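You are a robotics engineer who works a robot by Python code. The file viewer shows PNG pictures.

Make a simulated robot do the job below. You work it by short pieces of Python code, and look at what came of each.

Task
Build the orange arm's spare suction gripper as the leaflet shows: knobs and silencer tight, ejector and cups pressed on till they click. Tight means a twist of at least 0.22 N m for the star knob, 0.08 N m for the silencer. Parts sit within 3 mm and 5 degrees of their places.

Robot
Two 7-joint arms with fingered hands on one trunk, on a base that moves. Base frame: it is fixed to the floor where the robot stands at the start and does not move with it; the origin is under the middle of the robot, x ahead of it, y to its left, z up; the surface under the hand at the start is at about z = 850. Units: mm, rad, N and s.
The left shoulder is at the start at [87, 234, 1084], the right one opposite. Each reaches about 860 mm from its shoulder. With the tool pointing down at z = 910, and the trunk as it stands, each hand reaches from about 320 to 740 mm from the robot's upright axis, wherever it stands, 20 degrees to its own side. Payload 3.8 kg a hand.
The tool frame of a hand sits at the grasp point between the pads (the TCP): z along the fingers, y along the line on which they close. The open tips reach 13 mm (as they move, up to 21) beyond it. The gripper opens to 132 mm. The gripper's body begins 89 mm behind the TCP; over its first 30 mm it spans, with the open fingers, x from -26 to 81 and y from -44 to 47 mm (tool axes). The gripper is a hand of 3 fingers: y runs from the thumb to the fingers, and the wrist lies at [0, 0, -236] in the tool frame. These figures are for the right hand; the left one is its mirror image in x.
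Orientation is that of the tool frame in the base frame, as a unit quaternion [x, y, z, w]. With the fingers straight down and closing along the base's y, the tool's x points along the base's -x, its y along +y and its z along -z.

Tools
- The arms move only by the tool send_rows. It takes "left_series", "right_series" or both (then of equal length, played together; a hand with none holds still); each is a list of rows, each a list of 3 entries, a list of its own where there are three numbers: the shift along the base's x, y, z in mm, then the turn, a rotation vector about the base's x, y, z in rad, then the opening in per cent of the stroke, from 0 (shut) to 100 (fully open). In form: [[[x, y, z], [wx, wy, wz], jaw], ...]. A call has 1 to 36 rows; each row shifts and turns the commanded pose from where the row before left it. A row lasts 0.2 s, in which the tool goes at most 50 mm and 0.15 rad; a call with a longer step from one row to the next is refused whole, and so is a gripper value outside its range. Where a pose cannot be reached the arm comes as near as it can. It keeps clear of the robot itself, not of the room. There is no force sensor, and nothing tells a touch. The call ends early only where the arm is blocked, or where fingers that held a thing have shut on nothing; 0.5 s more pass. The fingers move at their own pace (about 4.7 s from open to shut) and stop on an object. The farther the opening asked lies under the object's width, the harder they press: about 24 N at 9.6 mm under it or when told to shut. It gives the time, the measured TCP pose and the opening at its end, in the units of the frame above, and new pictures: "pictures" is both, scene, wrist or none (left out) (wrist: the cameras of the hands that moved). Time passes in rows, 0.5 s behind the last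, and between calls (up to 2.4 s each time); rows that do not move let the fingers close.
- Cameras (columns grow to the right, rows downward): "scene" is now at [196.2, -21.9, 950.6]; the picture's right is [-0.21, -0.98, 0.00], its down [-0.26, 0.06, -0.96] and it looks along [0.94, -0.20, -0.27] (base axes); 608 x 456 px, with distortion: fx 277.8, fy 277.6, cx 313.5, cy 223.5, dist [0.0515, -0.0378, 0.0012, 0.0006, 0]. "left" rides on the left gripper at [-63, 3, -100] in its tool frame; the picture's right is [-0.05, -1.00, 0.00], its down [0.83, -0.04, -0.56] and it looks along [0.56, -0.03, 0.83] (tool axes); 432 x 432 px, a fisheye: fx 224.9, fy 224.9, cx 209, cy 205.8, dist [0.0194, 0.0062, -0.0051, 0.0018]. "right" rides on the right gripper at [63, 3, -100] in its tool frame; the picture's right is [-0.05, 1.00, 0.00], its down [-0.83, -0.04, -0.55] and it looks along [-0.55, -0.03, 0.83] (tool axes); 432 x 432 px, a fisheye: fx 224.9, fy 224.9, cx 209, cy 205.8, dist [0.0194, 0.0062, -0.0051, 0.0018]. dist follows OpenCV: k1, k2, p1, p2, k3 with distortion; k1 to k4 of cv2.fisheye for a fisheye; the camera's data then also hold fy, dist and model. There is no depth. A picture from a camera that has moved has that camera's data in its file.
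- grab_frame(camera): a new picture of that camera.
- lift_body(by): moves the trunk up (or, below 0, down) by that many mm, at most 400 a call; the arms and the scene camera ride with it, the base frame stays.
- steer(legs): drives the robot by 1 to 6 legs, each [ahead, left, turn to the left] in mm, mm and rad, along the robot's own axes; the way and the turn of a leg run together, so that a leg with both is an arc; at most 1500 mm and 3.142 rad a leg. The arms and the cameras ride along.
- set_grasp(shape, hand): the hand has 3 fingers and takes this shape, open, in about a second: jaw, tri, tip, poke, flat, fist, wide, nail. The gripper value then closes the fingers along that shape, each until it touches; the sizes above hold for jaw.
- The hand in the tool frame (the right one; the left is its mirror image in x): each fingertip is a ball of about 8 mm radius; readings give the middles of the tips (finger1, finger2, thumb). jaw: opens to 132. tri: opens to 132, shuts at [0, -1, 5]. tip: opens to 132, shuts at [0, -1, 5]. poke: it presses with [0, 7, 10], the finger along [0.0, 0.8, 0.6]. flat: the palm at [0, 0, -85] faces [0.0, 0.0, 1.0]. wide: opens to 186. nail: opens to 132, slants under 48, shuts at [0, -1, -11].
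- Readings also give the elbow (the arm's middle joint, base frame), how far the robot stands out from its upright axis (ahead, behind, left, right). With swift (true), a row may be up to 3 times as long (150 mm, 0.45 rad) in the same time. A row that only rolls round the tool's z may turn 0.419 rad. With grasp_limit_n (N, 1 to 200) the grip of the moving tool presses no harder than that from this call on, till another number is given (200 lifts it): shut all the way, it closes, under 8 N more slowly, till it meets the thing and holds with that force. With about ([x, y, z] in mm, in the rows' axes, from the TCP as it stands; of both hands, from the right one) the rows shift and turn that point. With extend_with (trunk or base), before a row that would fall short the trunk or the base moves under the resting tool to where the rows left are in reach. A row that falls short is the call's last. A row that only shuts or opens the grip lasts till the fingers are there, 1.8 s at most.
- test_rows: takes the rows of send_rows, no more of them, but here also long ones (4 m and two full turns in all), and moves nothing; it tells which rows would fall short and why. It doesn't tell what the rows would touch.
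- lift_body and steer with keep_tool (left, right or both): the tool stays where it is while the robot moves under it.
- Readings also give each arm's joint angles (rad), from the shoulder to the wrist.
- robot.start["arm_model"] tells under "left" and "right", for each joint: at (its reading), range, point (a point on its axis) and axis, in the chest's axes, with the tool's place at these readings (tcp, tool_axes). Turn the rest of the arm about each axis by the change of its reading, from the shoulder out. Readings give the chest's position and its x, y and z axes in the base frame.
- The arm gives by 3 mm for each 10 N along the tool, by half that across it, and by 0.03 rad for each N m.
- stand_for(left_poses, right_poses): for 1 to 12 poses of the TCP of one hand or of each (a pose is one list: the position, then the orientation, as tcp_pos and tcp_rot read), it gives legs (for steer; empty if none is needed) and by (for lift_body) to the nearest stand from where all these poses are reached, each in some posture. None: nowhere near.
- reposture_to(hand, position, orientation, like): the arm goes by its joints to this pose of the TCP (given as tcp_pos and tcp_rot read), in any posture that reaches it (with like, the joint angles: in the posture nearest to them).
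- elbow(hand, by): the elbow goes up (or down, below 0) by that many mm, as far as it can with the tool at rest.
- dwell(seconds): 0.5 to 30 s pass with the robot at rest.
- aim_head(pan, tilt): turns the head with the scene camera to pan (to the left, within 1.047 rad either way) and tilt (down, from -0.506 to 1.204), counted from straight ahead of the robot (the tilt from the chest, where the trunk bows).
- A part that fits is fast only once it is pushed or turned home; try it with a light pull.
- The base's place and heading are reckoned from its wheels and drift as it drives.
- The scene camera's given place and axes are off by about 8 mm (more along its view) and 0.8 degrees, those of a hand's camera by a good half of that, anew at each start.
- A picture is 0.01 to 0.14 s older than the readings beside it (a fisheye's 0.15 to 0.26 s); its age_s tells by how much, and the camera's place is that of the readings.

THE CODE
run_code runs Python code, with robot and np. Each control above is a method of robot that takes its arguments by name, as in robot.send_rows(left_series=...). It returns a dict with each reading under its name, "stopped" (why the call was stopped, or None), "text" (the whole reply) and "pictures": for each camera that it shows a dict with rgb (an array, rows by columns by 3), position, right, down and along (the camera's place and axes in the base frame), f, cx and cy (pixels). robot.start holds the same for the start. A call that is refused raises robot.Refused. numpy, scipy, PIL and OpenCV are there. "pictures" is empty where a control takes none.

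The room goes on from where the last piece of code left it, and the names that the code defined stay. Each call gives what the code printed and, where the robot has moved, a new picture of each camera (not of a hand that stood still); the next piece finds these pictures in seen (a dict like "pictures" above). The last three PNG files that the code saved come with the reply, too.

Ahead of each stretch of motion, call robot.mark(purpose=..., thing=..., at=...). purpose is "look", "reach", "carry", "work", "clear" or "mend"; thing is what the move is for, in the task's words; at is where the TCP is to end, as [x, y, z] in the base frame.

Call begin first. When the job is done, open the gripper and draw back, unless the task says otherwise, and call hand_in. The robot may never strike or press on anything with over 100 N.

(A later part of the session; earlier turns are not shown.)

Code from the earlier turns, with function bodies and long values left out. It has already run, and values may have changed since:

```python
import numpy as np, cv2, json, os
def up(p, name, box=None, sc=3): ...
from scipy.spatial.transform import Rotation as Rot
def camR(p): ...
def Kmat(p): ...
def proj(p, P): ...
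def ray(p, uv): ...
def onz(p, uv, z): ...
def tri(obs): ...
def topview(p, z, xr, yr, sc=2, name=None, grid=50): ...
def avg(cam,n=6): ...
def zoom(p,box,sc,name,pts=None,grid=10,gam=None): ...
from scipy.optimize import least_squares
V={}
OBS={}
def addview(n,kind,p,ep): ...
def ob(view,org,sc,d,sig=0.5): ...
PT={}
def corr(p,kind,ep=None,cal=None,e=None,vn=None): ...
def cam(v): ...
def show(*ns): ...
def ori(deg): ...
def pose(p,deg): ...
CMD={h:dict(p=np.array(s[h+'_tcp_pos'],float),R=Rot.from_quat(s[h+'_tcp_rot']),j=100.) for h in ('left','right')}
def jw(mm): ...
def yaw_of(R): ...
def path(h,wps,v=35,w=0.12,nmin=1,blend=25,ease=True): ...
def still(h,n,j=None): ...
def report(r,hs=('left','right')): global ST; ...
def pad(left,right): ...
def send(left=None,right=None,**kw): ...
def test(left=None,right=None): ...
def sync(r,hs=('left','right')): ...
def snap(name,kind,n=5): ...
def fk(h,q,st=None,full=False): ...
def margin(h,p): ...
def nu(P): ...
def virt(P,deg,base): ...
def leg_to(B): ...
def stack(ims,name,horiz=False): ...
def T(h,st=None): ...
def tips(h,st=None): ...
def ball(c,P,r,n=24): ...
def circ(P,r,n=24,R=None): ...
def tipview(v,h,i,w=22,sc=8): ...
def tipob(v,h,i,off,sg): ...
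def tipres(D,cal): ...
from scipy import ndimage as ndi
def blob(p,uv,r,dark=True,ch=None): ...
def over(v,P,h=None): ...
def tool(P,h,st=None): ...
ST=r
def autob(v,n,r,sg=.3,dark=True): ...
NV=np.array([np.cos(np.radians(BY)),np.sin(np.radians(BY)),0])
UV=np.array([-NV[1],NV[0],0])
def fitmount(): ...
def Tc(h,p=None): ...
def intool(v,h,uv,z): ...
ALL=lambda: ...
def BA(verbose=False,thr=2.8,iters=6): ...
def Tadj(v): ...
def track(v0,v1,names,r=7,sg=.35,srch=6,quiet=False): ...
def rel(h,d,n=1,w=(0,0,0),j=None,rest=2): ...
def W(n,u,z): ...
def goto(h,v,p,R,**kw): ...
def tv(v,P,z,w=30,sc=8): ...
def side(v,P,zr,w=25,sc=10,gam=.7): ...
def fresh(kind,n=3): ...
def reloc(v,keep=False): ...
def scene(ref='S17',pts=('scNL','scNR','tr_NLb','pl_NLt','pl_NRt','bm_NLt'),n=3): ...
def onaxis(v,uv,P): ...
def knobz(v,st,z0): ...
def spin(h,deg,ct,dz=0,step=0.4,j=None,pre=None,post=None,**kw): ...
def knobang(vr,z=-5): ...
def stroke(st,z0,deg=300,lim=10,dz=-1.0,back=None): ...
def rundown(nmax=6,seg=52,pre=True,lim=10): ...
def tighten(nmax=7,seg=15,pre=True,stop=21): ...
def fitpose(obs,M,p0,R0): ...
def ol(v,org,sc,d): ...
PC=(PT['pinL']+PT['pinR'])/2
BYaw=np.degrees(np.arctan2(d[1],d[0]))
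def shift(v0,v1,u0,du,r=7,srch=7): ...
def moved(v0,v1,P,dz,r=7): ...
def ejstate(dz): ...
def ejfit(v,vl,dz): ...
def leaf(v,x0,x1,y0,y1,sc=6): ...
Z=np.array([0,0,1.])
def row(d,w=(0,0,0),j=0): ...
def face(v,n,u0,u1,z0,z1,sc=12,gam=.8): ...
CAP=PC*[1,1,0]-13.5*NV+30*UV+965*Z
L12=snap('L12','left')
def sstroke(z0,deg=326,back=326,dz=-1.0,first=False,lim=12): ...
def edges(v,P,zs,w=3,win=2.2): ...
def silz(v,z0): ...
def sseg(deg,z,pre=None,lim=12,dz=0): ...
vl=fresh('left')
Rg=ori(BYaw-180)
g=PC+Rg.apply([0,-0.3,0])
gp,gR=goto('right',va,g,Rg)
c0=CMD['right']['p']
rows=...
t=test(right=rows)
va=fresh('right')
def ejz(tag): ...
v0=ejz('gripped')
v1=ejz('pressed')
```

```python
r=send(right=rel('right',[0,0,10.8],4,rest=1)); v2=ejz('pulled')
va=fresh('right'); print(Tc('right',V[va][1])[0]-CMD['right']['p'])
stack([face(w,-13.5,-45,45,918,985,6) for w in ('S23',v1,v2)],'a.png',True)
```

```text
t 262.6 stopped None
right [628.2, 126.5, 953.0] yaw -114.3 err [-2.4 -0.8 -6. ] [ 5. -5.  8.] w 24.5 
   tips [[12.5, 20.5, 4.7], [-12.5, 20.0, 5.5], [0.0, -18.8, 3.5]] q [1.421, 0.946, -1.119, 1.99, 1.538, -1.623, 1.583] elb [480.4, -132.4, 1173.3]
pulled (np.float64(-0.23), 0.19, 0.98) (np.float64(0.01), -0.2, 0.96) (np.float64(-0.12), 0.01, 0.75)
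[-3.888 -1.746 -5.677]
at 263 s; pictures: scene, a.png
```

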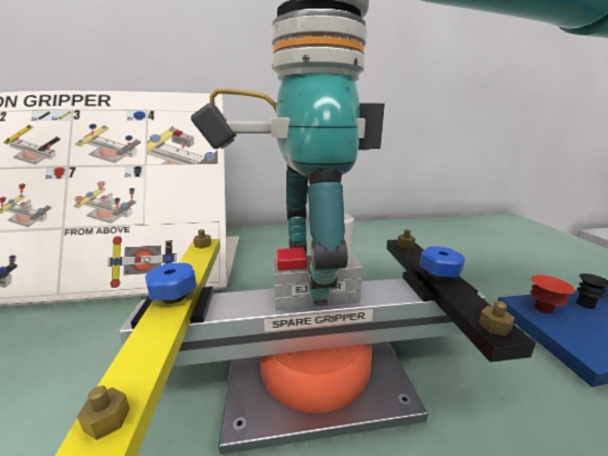

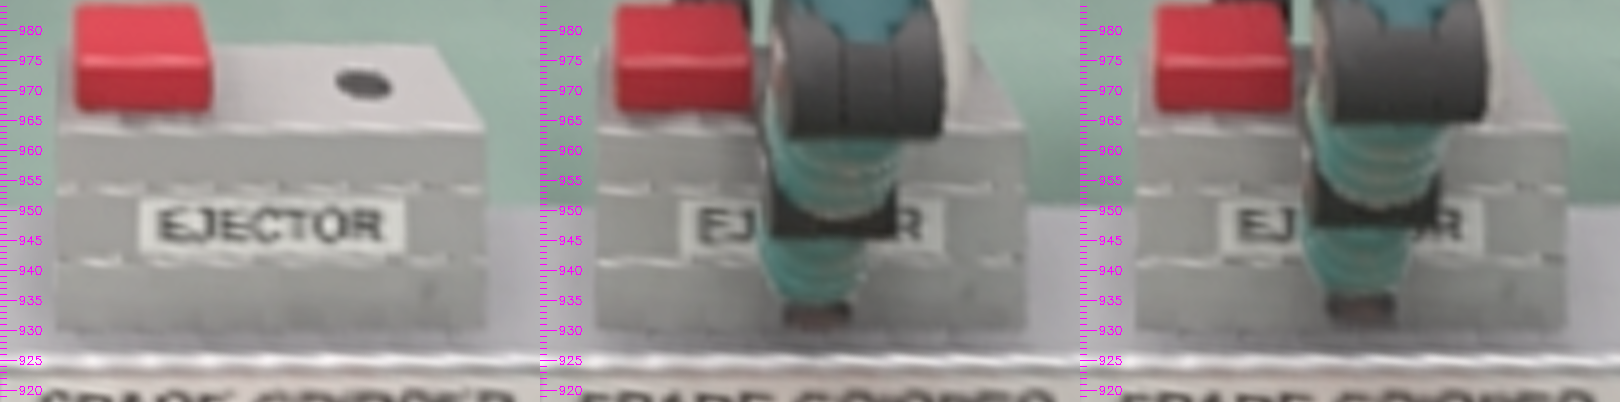

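```python
vs=fresh('scene'); vr=fresh('right'); vl=fresh('left')
print(vs,vr,vl)
pts=[PT[k] for k in ['red1','red2','blk1','blk2','Yn2','Yf2','Bn2','Bf2']]
zoom(V[vs][1],(0,0,608,456),2,'a.png',pts=over(vs,pts),grid=50)
zoom(V[vr][1],(0,0,432,432),2,'b.png',pts=over(vr,pts),grid=50)
zoom(V[vl][1],(0,0,432,432),2,'c.png',pts=over(vl,pts),grid=50)
show('red1','red2','blk1','blk2','Yn2','Yf2','Bn2','Bf2','Yn','Yf','Bn','Bf')
import os; print([f for f in os.listdir('.') if f.endswith('png')])
```

```text
S201 R202 L203
red1 [ 538.4 -141.8  900. ] [0.4 0.4 0.5]
red2 [ 488.7 -250.6  900. ] [0.5 0.5 0.5]
blk1 [ 513.7 -196.2  900.3] [0.4 0.4 0.5]
blk2 [ 464.1 -305.4  900.4] [0.5 0.6 0.5]
Yn2 [584.7 272.1 959.9] [0.3 0.3 0.4]
Yf2 [766.1 187.3 959.9] [0.4 0.4 0.4]
Bn2 [519.   49.8 960. ] [0.3 0.3 0.4]
Bf2 [641.8  -7.8 960. ] [0.3 0.5 0.4]
Yn [584.6 271.7 960. ] [0.4 0.3 0.4]
Yf [766.4 188.  960. ] [0.5 0.4 0.4]
Bn [518.4  49.3 960.1] [0.2 0.3 0.4]
Bf [641.8  -7.8 959.9] [0.3 0.3 0.4]
['a.png', 'c.png', 'b.png']
at 263 s; pictures: a.png, b.png, c.png
```

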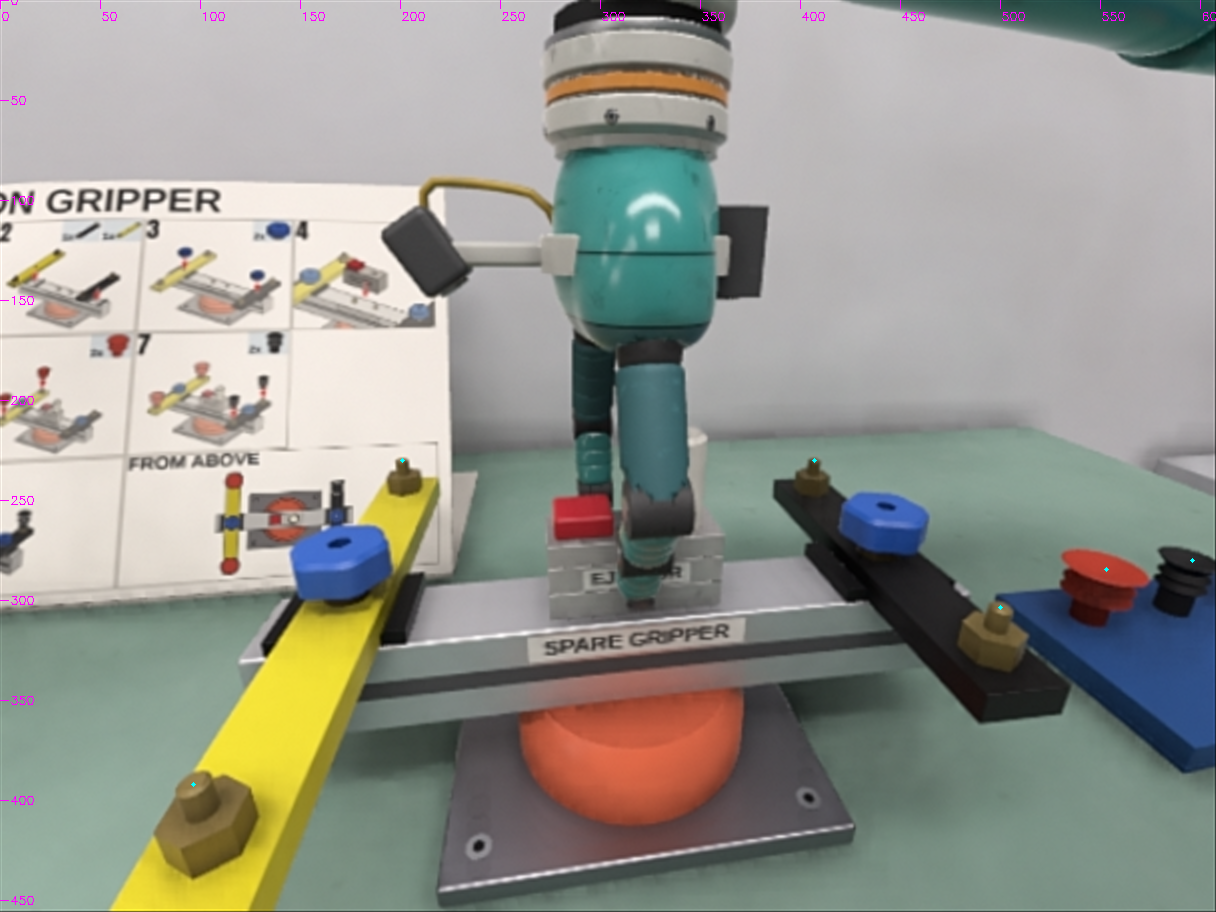

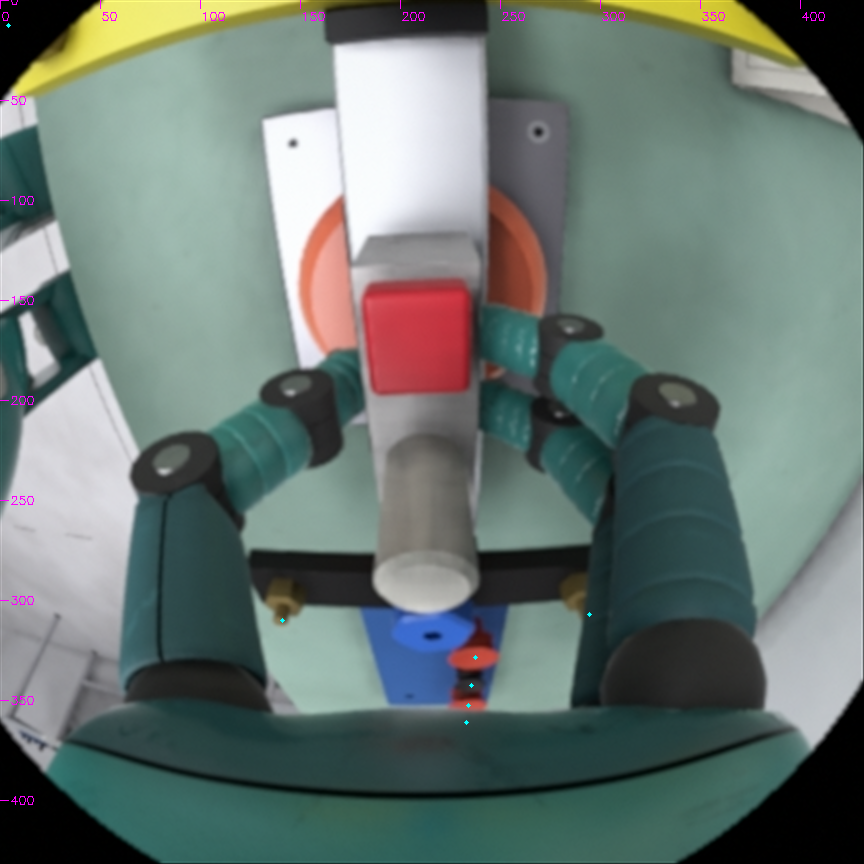

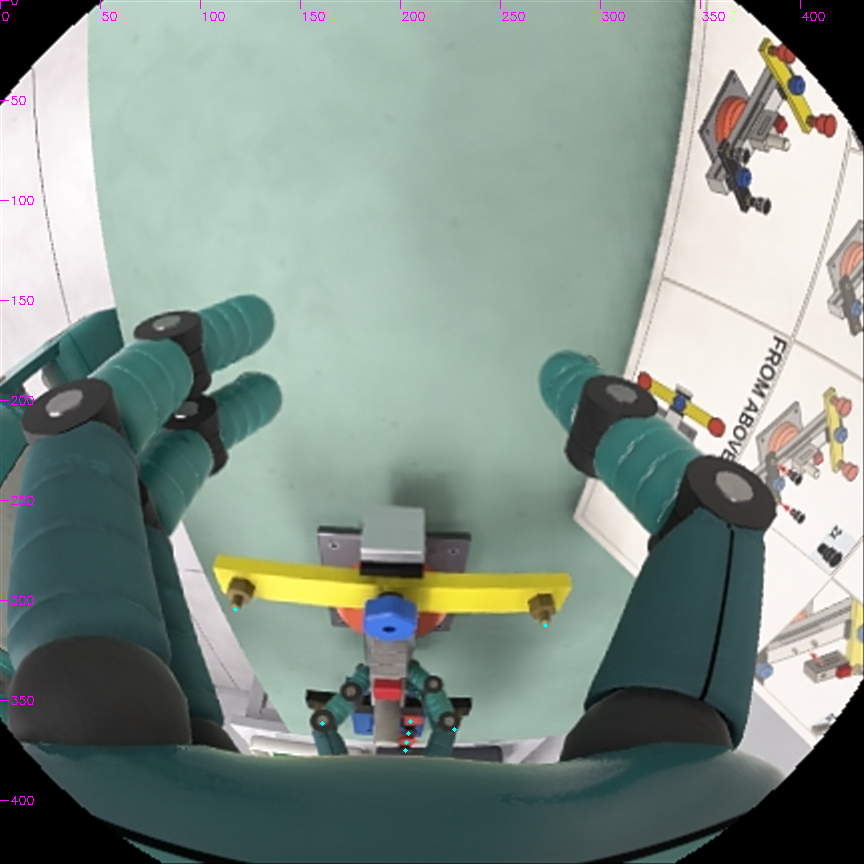

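```python
h='right'
OFF=np.array([3.5,1.0,2.5])
RC=CMD[h]['R']
p0=CMD[h]['p'].copy()
tgt=PT['red1']*[1,1,0]-1.5*NV+935*Z
rows=[row([0,0,0],j=jw(46))]
j0=CMD[h]['j']; CMD[h]['j']=jw(46)
r1=path(h,[(p0*[1,1,0]+1052*Z,None,jw(56)),(tgt*[1,1,0]+OFF+1020*Z,None,None),(tgt+OFF,None,None)],v=40,blend=18)
CMD[h]['j']=j0
print(np.round(p0+np.cumsum([r[0] for r in r1],0),0))
t=test(right=rows+r1)
```

```text
[[ 631.  127.  978.]
 [ 631.  127. 1017.]
 [ 629.  121. 1048.]
 [ 617.   88. 1048.]
 [ 605.   52. 1044.]
 [ 593.   16. 1040.]
 [ 581.  -21. 1036.]
 [ 569.  -57. 1032.]
 [ 556.  -93. 1028.]
 [ 544. -129. 1023.]
 [ 541. -140.  995.]
 [ 541. -140.  957.]
 [ 541. -140.  938.]]
TEST every row is in reach
right fingertips at the last pose, as now bent (base frame): [[560.0, -138.0, 928.0], [550.0, -160.0, 928.0], [519.0, -133.0, 930.0]]
at 263 s; pictures: scene
```

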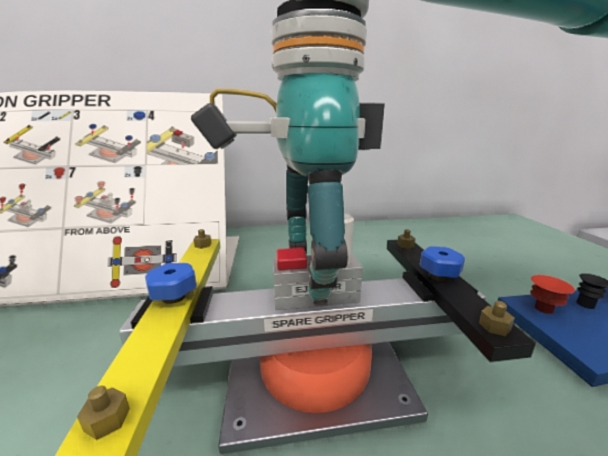

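```python
robot.mark(purpose='clear',thing='ejector',at=[628,126,955])
send(right=rows)
robot.mark(purpose='reach',thing='first red cup',at=tgt.tolist())
send(right=r1+still(h,2,jw(56)))
v=ejz('released'); print(silz(v,1003.3))
snap('R40','right')
track('R27','R40',['tr_NLt','tr_NRt','tr_FLt','tr_FRt','red1','blk1','red2'])
pts=np.vstack([circ(PT['red1'],19.5,12),circ(PT['blk1'],14.5,12),circ(PT['red2'],19.5,8),[PT[k] for k in ['tr_NLt','tr_FLt','Bn2','Bf2','kR']]])
zoom(V['R40'][1],(100,90,330,340),4,'a.png',pts=over('R40',pts),grid=20)
```

```text
t 264.5 stopped None
right [626.5, 126.0, 953.8] yaw -114.3 err [-4.1 -1.3 -5.2] [ 6. -2.  8.] w 46.5 
   tips [[12.2, 31.1, 4.9], [-12.8, 31.4, 4.9], [-0.1, -32.1, 3.8]] q [1.422, 0.946, -1.117, 1.986, 1.543, -1.625, 1.581] elb [480.1, -136.0, 1174.5]
t 267.6 stopped None
right [535.5, -141.8, 934.6] yaw -114.3 err [-5.  -1.7 -2.9] [ 4. -3.  8.] w 56.4 
   tips [[11.6, 35.4, 5.2], [-11.4, 35.1, 5.2], [0.2, -37.2, 4.3]] q [0.991, 1.724, -0.986, 2.047, 1.67, -1.325, 0.855] elb [264.7, -236.4, 1240.7]
released (np.float64(-0.55), -0.02, 0.97) (np.float64(-0.12), -0.0, 0.99) (np.float64(-0.39), -0.28, 0.89)
(1003.39, [1006.73, 998.15, 958.7])
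  R40 tr_NLt [-1.   -0.75] 0.94;  R40 tr_NRt [ 1.25 -0.25] 0.96;  R40 tr_FLt [6. 6.] 0.72;  R40 tr_FRt [-0.75 -0.25] 0.97;  R40 red1 [0.5 0. ] 0.92;  R40 blk1 [-6.   -5.75] -0.06;  R40 red2 [-6. -6.] 0.25;
at 268 s; pictures: scene, right, a.png
```

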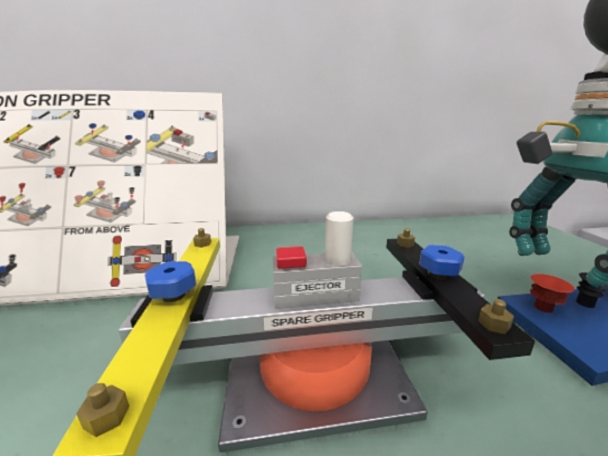

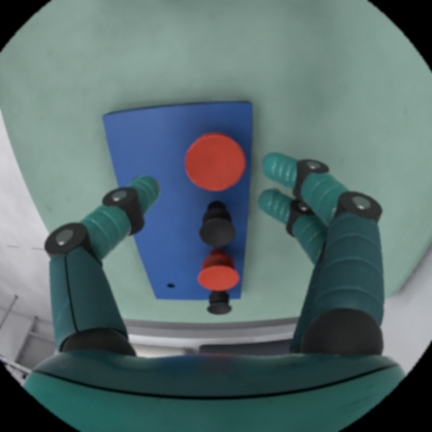

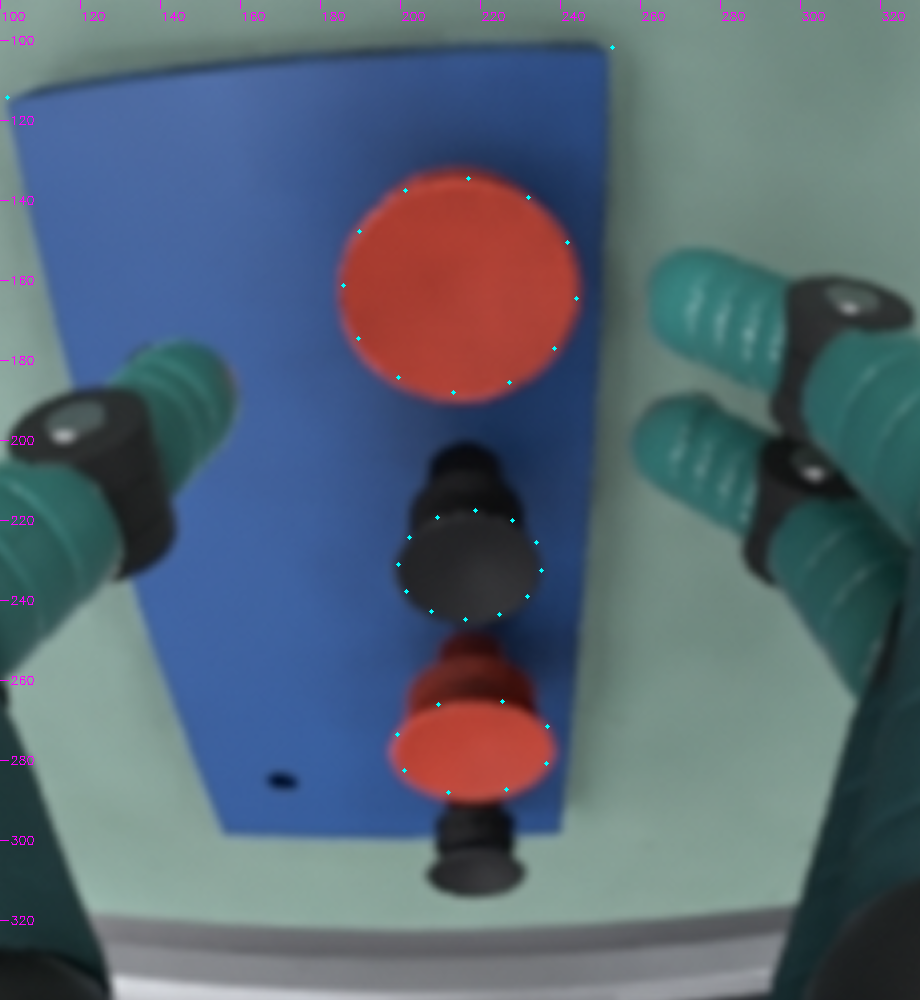

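```python
def rim(c,P,r0,R=None,ch=(1,-.5,-.5),sgn=-1,win=2.5,ang=None,ret=False):
    """fit circle (in plane through P, orientation R) to colour edge"""
    g=c['rgb'].astype(float)@np.array(ch,float); R=R or Rot.identity(); P=np.array(P,float)
    ang=np.radians(np.arange(0,360,10)) if ang is None else np.radians(ang); ctr=np.zeros(2); r=r0
    for it in range(3):
        pts=[];wt=[]
        for a in ang:
            rr=np.arange(r-win-1,r+win+1,.05); q=np.c_[ctr[0]+rr*np.cos(a),ctr[1]+rr*np.sin(a),0*rr]
            uv=proj(c,P+R.apply(q)); pr=ndi.map_coordinates(g,[uv[:,1],uv[:,0]],order=3)
            d=ndi.gaussian_filter1d(pr,6,order=1); d=np.abs(d) if sgn==0 else d*sgn; d[:20]=0; d[-20:]=0; k=d.argmax()
            if d[k]<=0: continue
            w=np.clip(d-.6*d[k],0,None)*(np.abs(np.arange(len(d))-k)<20); pts.append((q[:,:2]*w[:,None]).sum(0)/w.sum()); wt.append(d[k])
        pts=np.array(pts)
        s=least_squares(lambda y:np.hypot(*(pts-y[:2]).T)-y[2],[*ctr,r],loss='cauchy',f_scale=.15); ctr=s.x[:2]; r=s.x[2]
    out=P+R.apply([*ctr,0])
    return (out,r,np.round(s.fun,1)) if ret else (out,round(r,2),round(float(np.median(np.abs(s.fun))),2))
OBS.pop(('R40','red1'),None)
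reloc('R40',keep=True)
print(rim(cam('R40'),PT['red1'],20,ret=True))
print(rim(cam('R40'),PT['red2'],20,ang=np.arange(-200,-20,10)))
print(rim(cam('R40'),PT['blk1'],14.5,ch=(-.5,0,1),sgn=1,ang=np.arange(-200,-20,10)))
print(Tadj('R40')[0])
stack([side(v,PT['red1'],(860,990),50,6),],'a.png',True)
zoom(V[v][1],(480,130,608,330),5,'b.png',gam=.7)
```

```text
(array([ 538.048, -143.034,  899.953]), np.float64(20.302759999865053), array([-0.1,  0.1,  0. ,  0.2,  0.6,  1.1,  1.4,  1.4,  1.4,  0.8,  0.1,  0. , -0. , -0.2, -0.2, -0.3, -0.3, -0.1, -0. ,  0.1,  0. , -0. , -0. ,  0.1,  0.3,
        0.4,  0.3,  0.1,  0. , -0. , -0.1, -0.1, -0.1, -0. , -0.1, -0.1]))
(array([ 487.341, -254.084,  899.996]), np.float64(20.03), 0.12)
(array([ 513.361, -197.711,  900.31 ]), np.float64(14.9), 0.16)
[ 535.519 -142.972  934.34 ]
at 268 s; pictures: a.png, b.png
```

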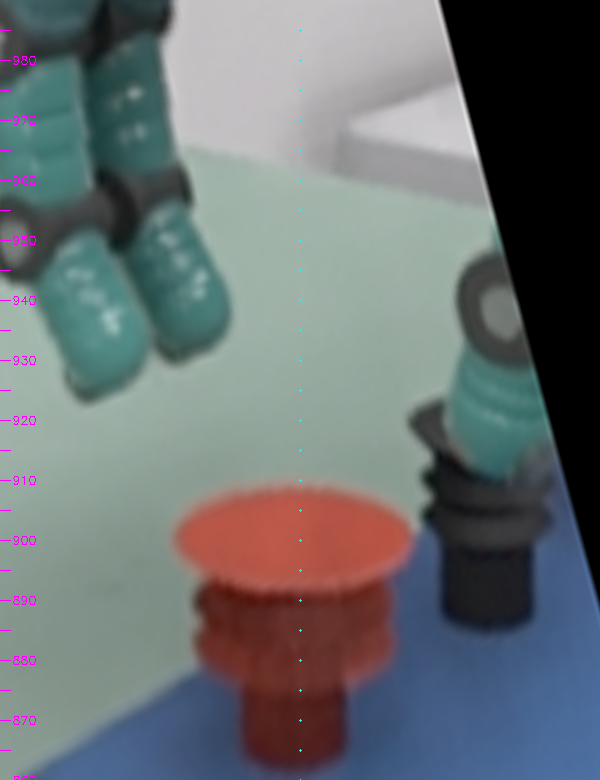

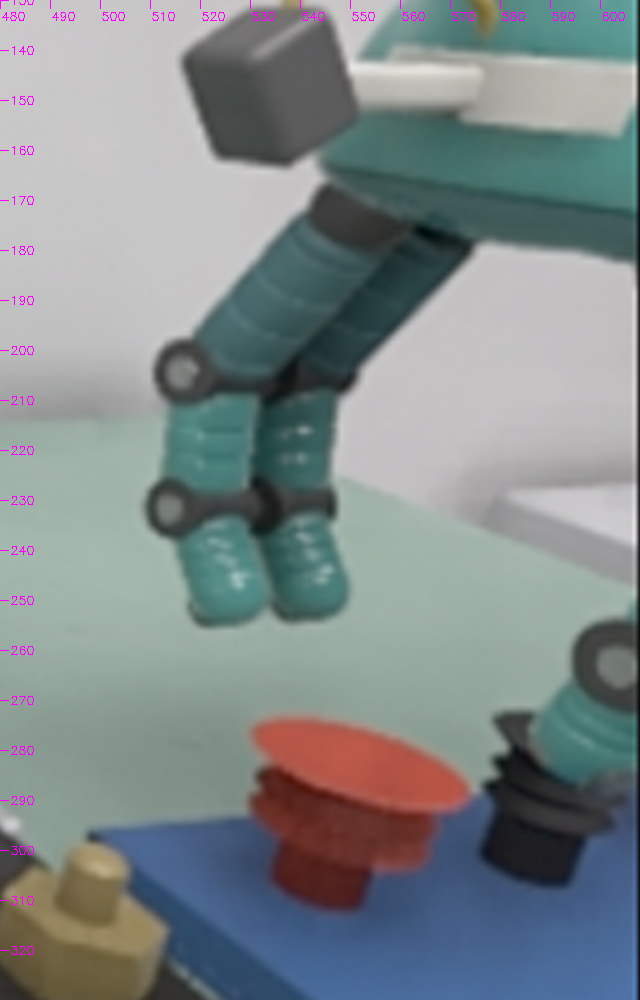

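```python
C1=np.array([538.05,-142.9,900])
R0=ori(-114.55)
T=C1*[1,1,0]-1.4*NV+891*Z
p,R=goto(h,'R40',T,R0)
print(p,(R*CMD[h]['R'].inv()).as_rotvec())
robot.mark(purpose='reach',thing='first red cup',at=T.tolist())
send(right=path(h,[(p,R,None)],v=18)+[row([0,0,0],j=jw(56))]+still(h,3,0),grasp_limit_n=200)
snap('R41','right'); v=scene()
stack([side(v,C1,(860,950),45,7),zoom(V['R41'][1],(130,130,310,290),4,None,grid=20)],'a.png',True)
```

```text
[ 541.805 -139.477  894.16 ] [-0.001 -0.004 -0.003]
t 270.9 stopped None
right [536.6, -140.1, 890.2] yaw -114.7 err [-5.2 -0.6 -4. ] [7. 0. 4.] w 28.7 
   tips [[11.8, 20.3, 4.8], [-11.5, 19.6, 5.5], [-0.7, -23.9, 3.6]] q [0.983, 1.662, -1.1, 2.023, 1.583, -1.232, 0.887] elb [270.9, -240.5, 1225.2]
at 271 s; pictures: scene, right, a.png
```

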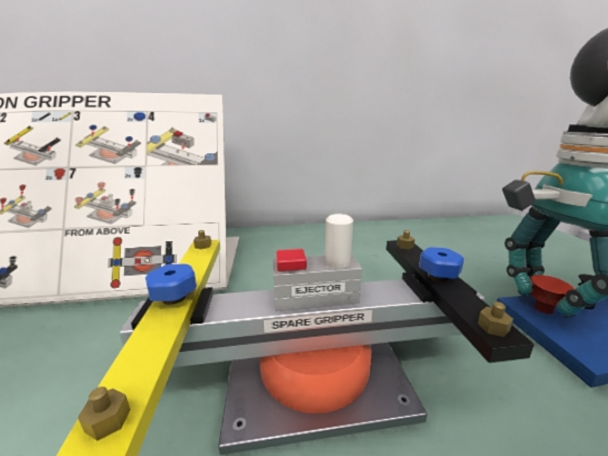

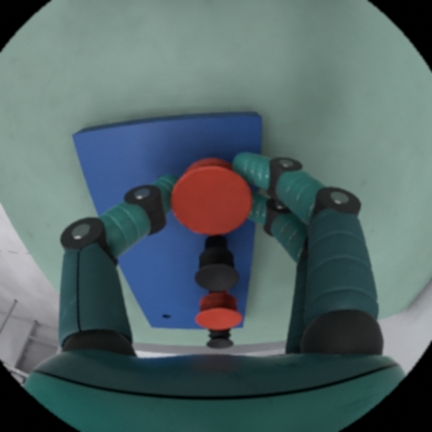

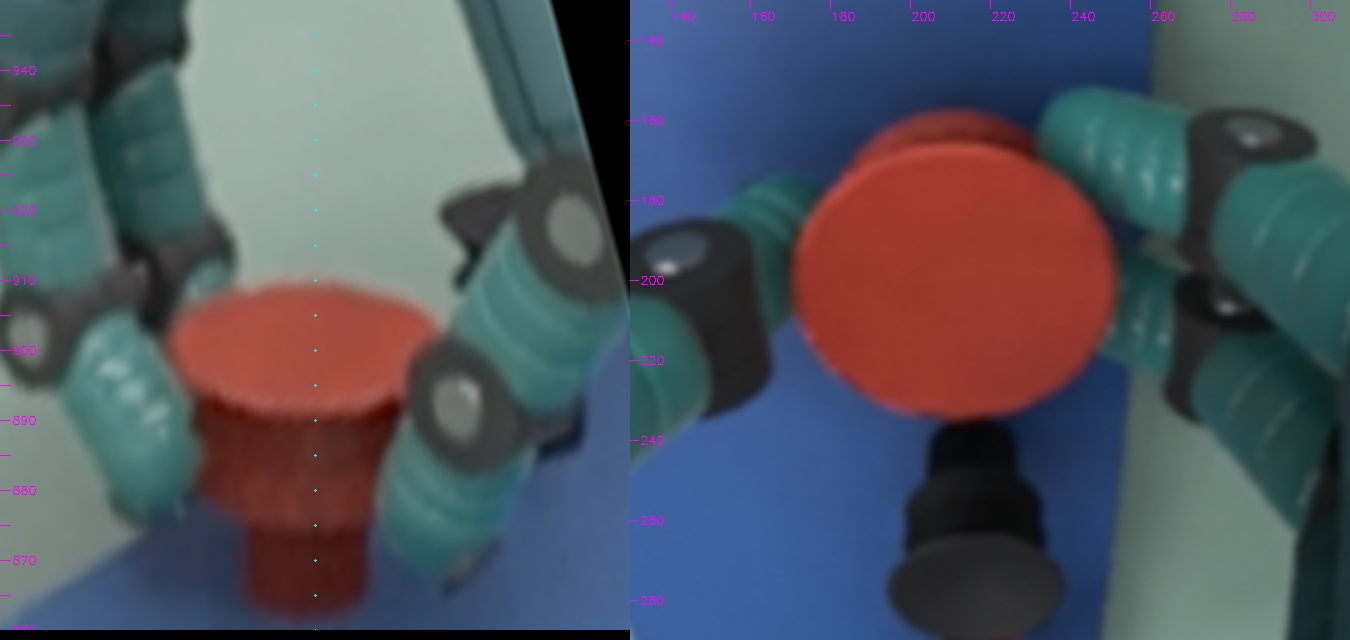

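```python
def toolcam(v):
    k,p,e=V[v]; c=corr(p,k); t,R=Tc(k,p); c=dict(c); Ri=R.inv()
    c['position']=Ri.apply(c['position']-t)
    for a in ('right','down','along'): c[a]=Ri.apply(c[a])
    return c
print(rim(toolcam('R41'),[0,0,-9.8],20,ang=np.arange(70,291,10)))
T=PT['Yf2']*[1,1,0]-0.3*NV+1020*Z
robot.mark(purpose='carry',thing='first red cup',at=(T-43*Z).tolist())
p0=CMD[h]['p'].copy()
r1=rel(h,[0,0,16],2,rest=0)
CMD[h]['p']=p0+16*Z
r2=path(h,[(p0*[1,1,0]+1025*Z,None,None),(T+OFF,None,None)],v=38,blend=55)
CMD[h]['p']=p0
print(np.round(p0+np.cumsum([r[0] for r in r1+r2],0),0))
t=test(right=r1+r2)
if 'every row is in reach' in t['text']:
    send(right=r1+r2+still(h,2))
    snap('R42','right'); v=scene(); snap('L20','left')
    print(rim(toolcam('R42'),[0,0,-9.8],20,ang=np.arange(70,291,10)))
    zoom(V['R42'][1],(130,100,310,260),6,'a.png',pts=over('R42',[PT['Yf2']]),grid=20)
    stack([side(v,PT['Yf2'],(935,1045),35,7),side('L20',PT['Yf2'],(935,1045),35,7)],'b.png',True)
```

```text
(array([-1.62 , -0.056, -9.8  ]), np.float64(20.52), 0.09)
[[ 542. -139.  902.]
 [ 542. -139.  910.]
 [ 542. -139.  929.]
 [ 542. -139.  965.]
 [ 544. -136.  997.]
 [ 554. -122. 1017.]
 [ 571.  -98. 1025.]
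 [ 591.  -68. 1024.]
 [ 612.  -38. 1024.]
 [ 633.   -8. 1024.]
 [ 654.   23. 1024.]
 [ 675.   53. 1024.]
 [ 696.   83. 1023.]
 [ 717.  113. 1023.]
 [ 738.  143. 1023.]
 [ 759.  173. 1023.]
 [ 769.  188. 1022.]]
TEST every row is in reach
right fingertips at the last pose, as now bent (base frame): [[788.0, 190.0, 1013.0], [778.0, 169.0, 1013.0], [744.0, 197.0, 1015.0]]
t 274.9 stopped None
right [765.2, 187.9, 1019.6] yaw -114.7 err [-4.1 -0.5 -2.9] [5. 1. 4.] w 28.6 
   tips [[11.8, 20.3, 4.8], [-11.5, 19.6, 5.5], [-0.7, -23.9, 3.6]] q [1.663, 0.567, -1.101, 1.255, 1.539, -1.738, 1.286] elb [550.0, -14.6, 1207.4]
(array([-1.392, -0.088, -9.8  ]), np.float64(20.47), 0.08)
at 275 s; pictures: scene, right, a.png, b.png
```

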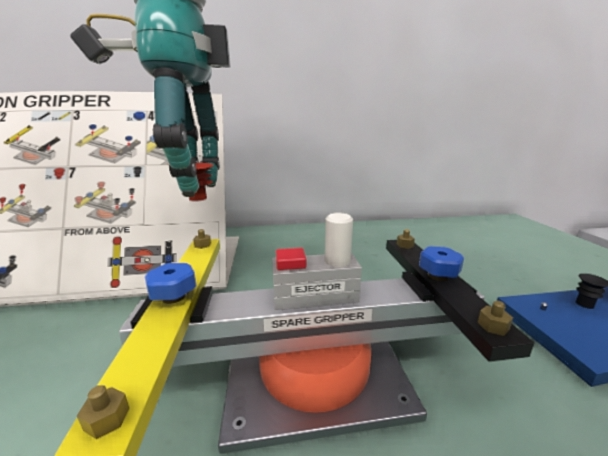

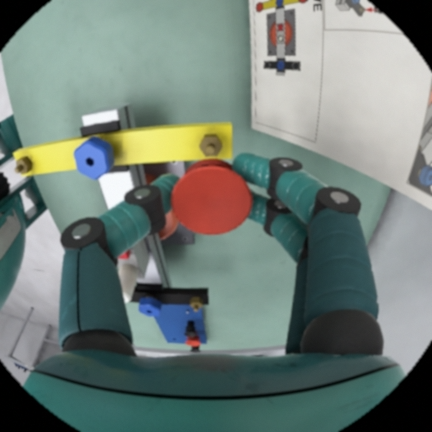

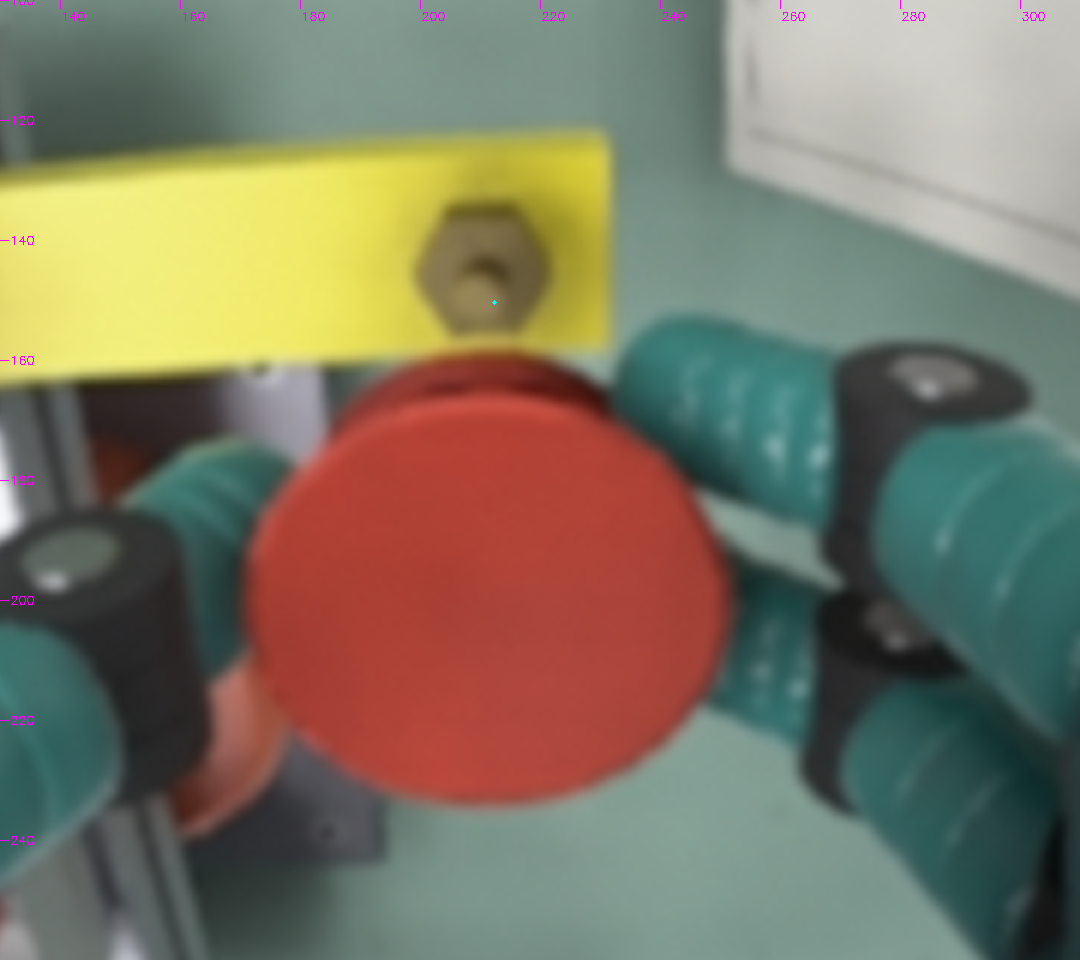

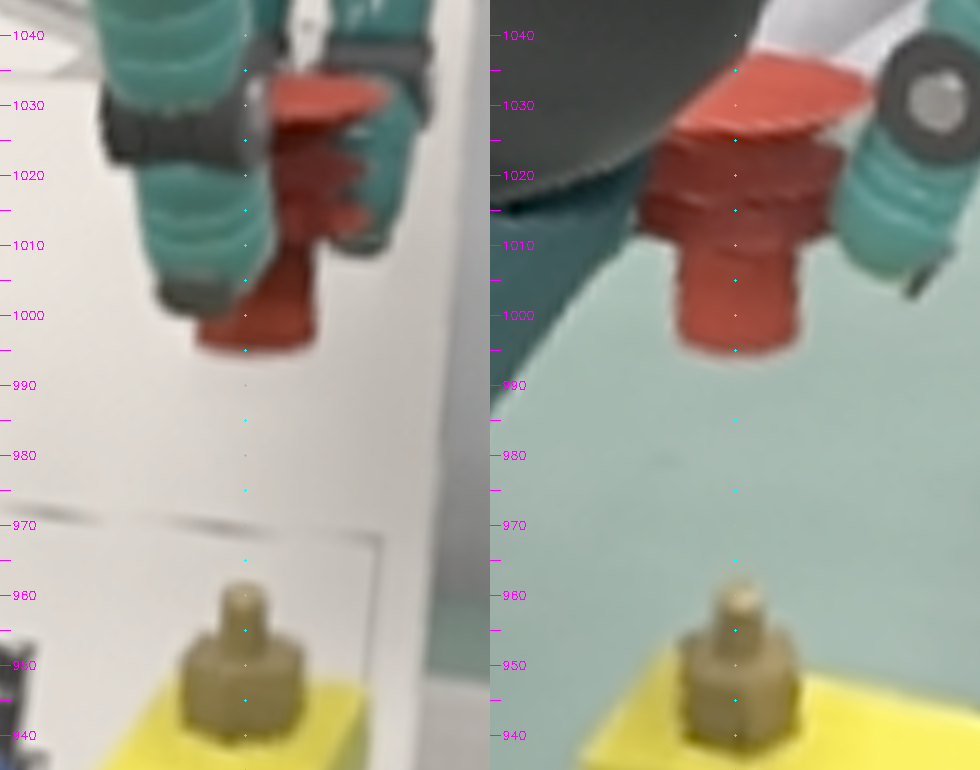

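```python
def lat(v,P,zr,r,c0=0,win=2.5,ch=None):
    """sideways middle and half width of an upright thing near P"""
    c=cam(v); d=np.asarray(P)-c['position']; e=np.array([d[1],-d[0],0]); e/=np.linalg.norm(e)
    aa=np.arange(c0-r-win-2,c0+r+win+2,.05); A,Zz=np.meshgrid(aa,np.arange(zr[0],zr[1]+.01,.25)); Q=np.array([P[0],P[1],0])+A[...,None]*e; Q[...,2]=Zz
    uv=proj(c,Q); g=c['rgb'].astype(float)@np.array(ch or (.299,.587,.114)); pr=ndi.map_coordinates(g,[uv[...,1],uv[...,0]],order=3).mean(0)
    G=np.abs(ndi.gaussian_filter1d(pr,6,order=1)); out=[]
    for s in (-1,1):
        m=np.abs(aa-c0-s*r)<win; k=np.argmax(G*m); w=np.clip(G-.5*G[k],0,None)*(np.abs(np.arange(len(G))-k)<28); out.append((w*aa).sum()/w.sum())
    return round(float(np.mean(out)),2),round(float((out[1]-out[0])/2),2)
def edir(v,P):
    d=np.asarray(P)-cam(v)['position']; e=np.array([d[1],-d[0]]); return e/np.linalg.norm(e)
P=PT['Yf2']
for w in (v,'L20'):
    print(w,cam(w)['position'],edir(w,P),'neck',lat(w,P,(996.5,999),8.5,1),lat(w,P,(1003,1008),8.5,1),'pin',lat(w,P,(956,959),3.3,win=1.5),'hex',lat(w,P,(944,950),9))
P1=intool('R42','right',(130+479/6,100+295/6),59.7); print('nipple in tool',P1)
t,R=Tc('right',V['R42'][1]); print(t,R.apply([0,0,1]),t+R.apply(P1),t+R.apply([-1.4,-.1,25]),t+R.apply([-.3,-.1,25]))
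print(rim(toolcam('R42'),[0,0,-11.5],20,ang=np.arange(70,291,10)))
```

```text
S206 [ 453.107  242.185 1074.611] [-0.173 -0.985] neck (1.53, 8.73) (-0.25, 10.37) pin (-0.2, 3.4) hex (-0.4, 9.0)
L20 [ 782.541  460.036 1102.29 ] [-0.998  0.06 ] neck (0.36, 8.78) (0.28, 8.77) pin (0.57, 3.7) hex (0.62, 8.67)
nipple in tool [ 2.393 -0.709 59.7  ]
[ 764.498  186.379 1019.169] [-0.003  0.002 -1.   ] [764.704 188.962 959.473] [763.755 185.198 994.169] [764.217 186.196 994.169]
(array([ -0.27 ,  -0.047, -11.5  ]), np.float64(20.1), 0.08)
at 275 s; pictures: none, as the robot has not moved
```

```python
def neckoff(P,zb,tag='a.png'):
    vs=scene(n=4); vl=fresh('left',4); A=[];b=[]
    for w in (vs,vl):
        nk=lat(w,P,(zb+.3,zb+2.5),8.6); hx=lat(w,P,(944,950),9); pn=lat(w,P,(955.5,958),3.3,win=1.5)
        print(w,'neck',nk,'hex',hx,'pin',pn); A.append(edir(w,P)); b.append(hx[0]-nk[0])
    stack([side(w,P,(935,1005),30,10) for w in (vs,vl)],tag,True)
    return np.linalg.solve(A,b),vs,vl
p=CMD[h]['p']+[0,2.0,-33]
send(right=path(h,[(p,None,None)],v=14)+still(h,1))
print(neckoff(PT['Yf2'],963.3))
```

```text
t 276.0 stopped None
right [764.6, 188.4, 985.6] yaw -114.7 err [-4.7 -2.  -3.9] [7. 0. 4.] w 28.6 
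   tips [[11.8, 20.3, 4.8], [-11.5, 19.6, 5.5], [-0.7, -23.9, 3.6]] q [1.621, 0.56, -1.143, 1.269, 1.52, -1.676, 1.292] elb [549.5, -18.0, 1191.0]
S207 neck (-0.38, 8.53) hex (-0.28, 9.07) pin (-0.19, 3.32)
L208 neck (1.42, 8.95) hex (0.66, 8.61) pin (0.54, 3.62)
(array([ 0.747, -0.233]), 'S207', 'L208')
at 276 s; pictures: scene, right, a.png
```

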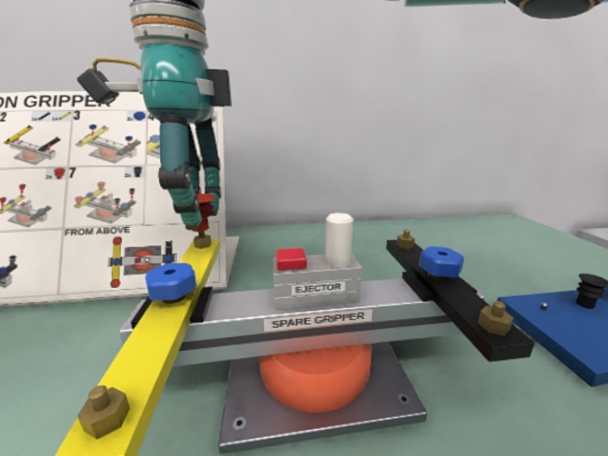

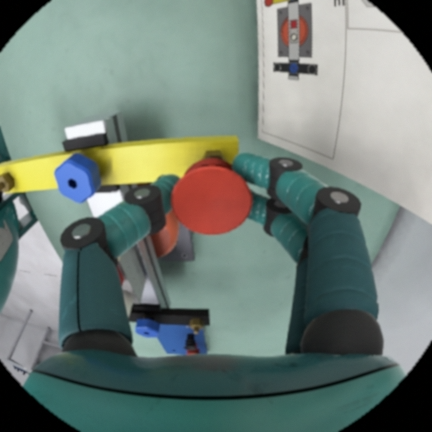

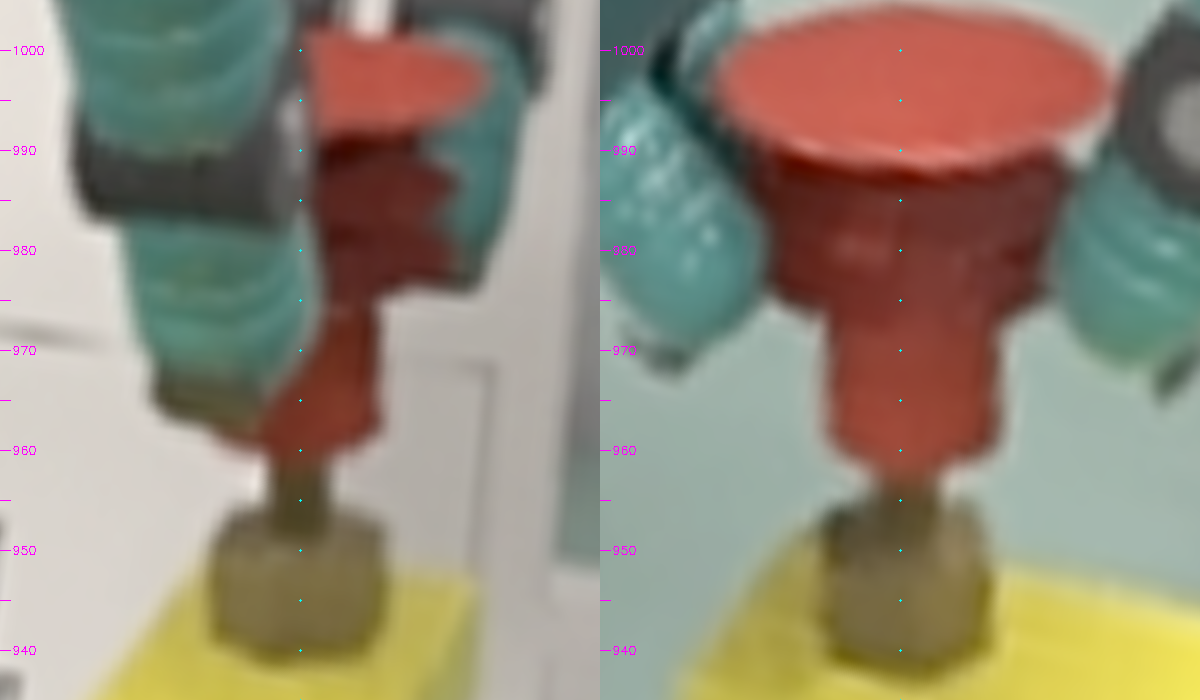

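```python
def zerr(): return ST['right_tcp_pos'][2]-CMD['right']['p'][2]
robot.mark(purpose='work',thing='first red cup',at=[765.4,188,974.5])
send(right=[row([.75,-.4,-.5]),row([0,0,-2]),row([0,0,-2]),row([0,0,-2])])
print(neckoff(PT['Yf2'],957))
```

```text
t 277.3 stopped None
right [764.9, 189.6, 978.1] yaw -114.7 err [-5.1 -0.4 -4.9] [5. 1. 4.] w 28.6 
   tips [[11.8, 20.3, 4.8], [-11.5, 19.6, 5.5], [-0.7, -23.9, 3.6]] q [1.613, 0.555, -1.147, 1.265, 1.511, -1.667, 1.29] elb [553.6, -13.6, 1190.0]
S209 neck (0.12, 7.84) hex (-0.49, 9.03) pin (-0.37, 2.91)
L210 neck (-0.01, 8.89) hex (0.47, 8.58) pin (-0.97, 4.46)
(array([-0.439,  0.696]), 'S209', 'L210')
at 277 s; pictures: scene, right, a.png
```

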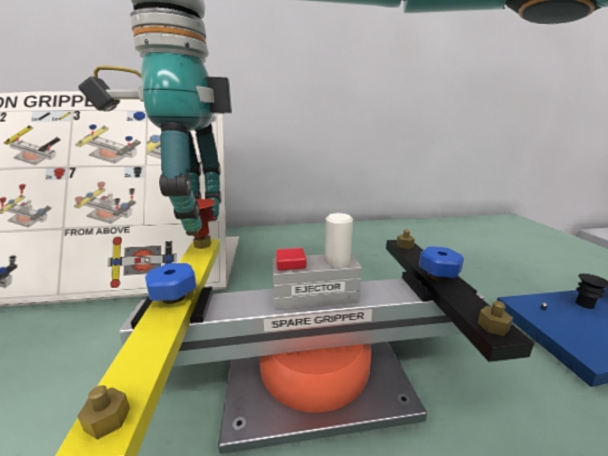

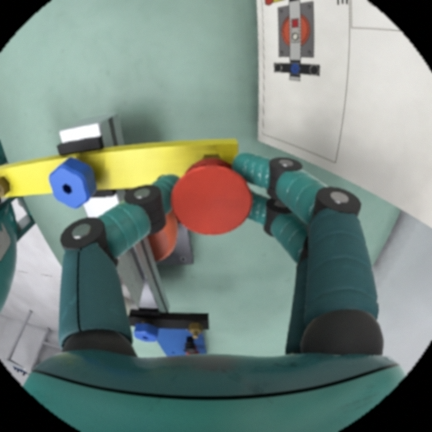

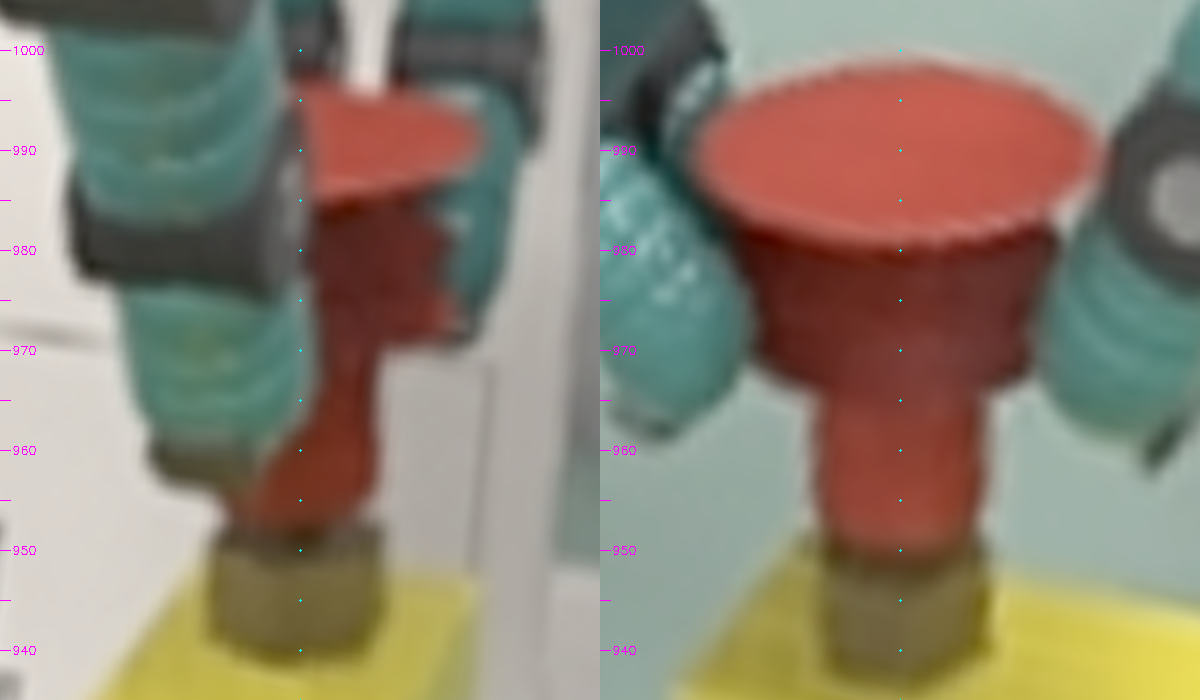

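```python
def cupz(v,P,z0,r=20,**kw):
    c=cam(v); z=z0
    for _ in range(3):
        Q,rr,e=rim(c,P*[1,1,0]+z*Z,r,win=3,**kw); z,l=onaxis(v,proj(c,Q),P)
    return z,l,float(rr)
def inhand(r=20,z=-11.5,**kw):
    w=fresh('right'); Q,rr,e=rim(toolcam(w),[0,0,z],r,ang=np.arange(70,291,10),**kw); return Q[:2].round(2),float(rr)
P=PT['Yf2']
print('before',cupz('L208',P,997),cupz('L210',P,990),inhand())
send(right=rel(h,[0,0,-8.5],4,rest=1))
vl=fresh('left',4); vs=scene(n=4)
print(cupz(vl,P,987),inhand(),moved('L210',vl,P*[1,1,0]+938*Z,0,5))
stack([side(w,P,(925,1005),30,10) for w in (vs,vl)],'a.png',True)
```

```text
before (997.28, 0.81, 20.54) (990.28, -0.78, 20.9) (array([-0.44, -0.15]), 20.07)
t 278.3 stopped None
right [766.0, 189.7, 973.8] yaw -114.7 err [-4.  -0.3 -0.7] [7. 0. 4.] w 28.5 
   tips [[11.9, 19.5, 4.8], [-11.5, 19.6, 5.5], [0.0, -21.3, 2.8]] q [1.602, 0.552, -1.148, 1.262, 1.504, -1.658, 1.286] elb [548.8, -14.7, 1184.1]
(986.99, -0.09, 20.23) (array([-1.  , -0.31]), 20.22) (np.float64(0.64), -0.06, 0.98)
at 278 s; pictures: scene, right, a.png
```

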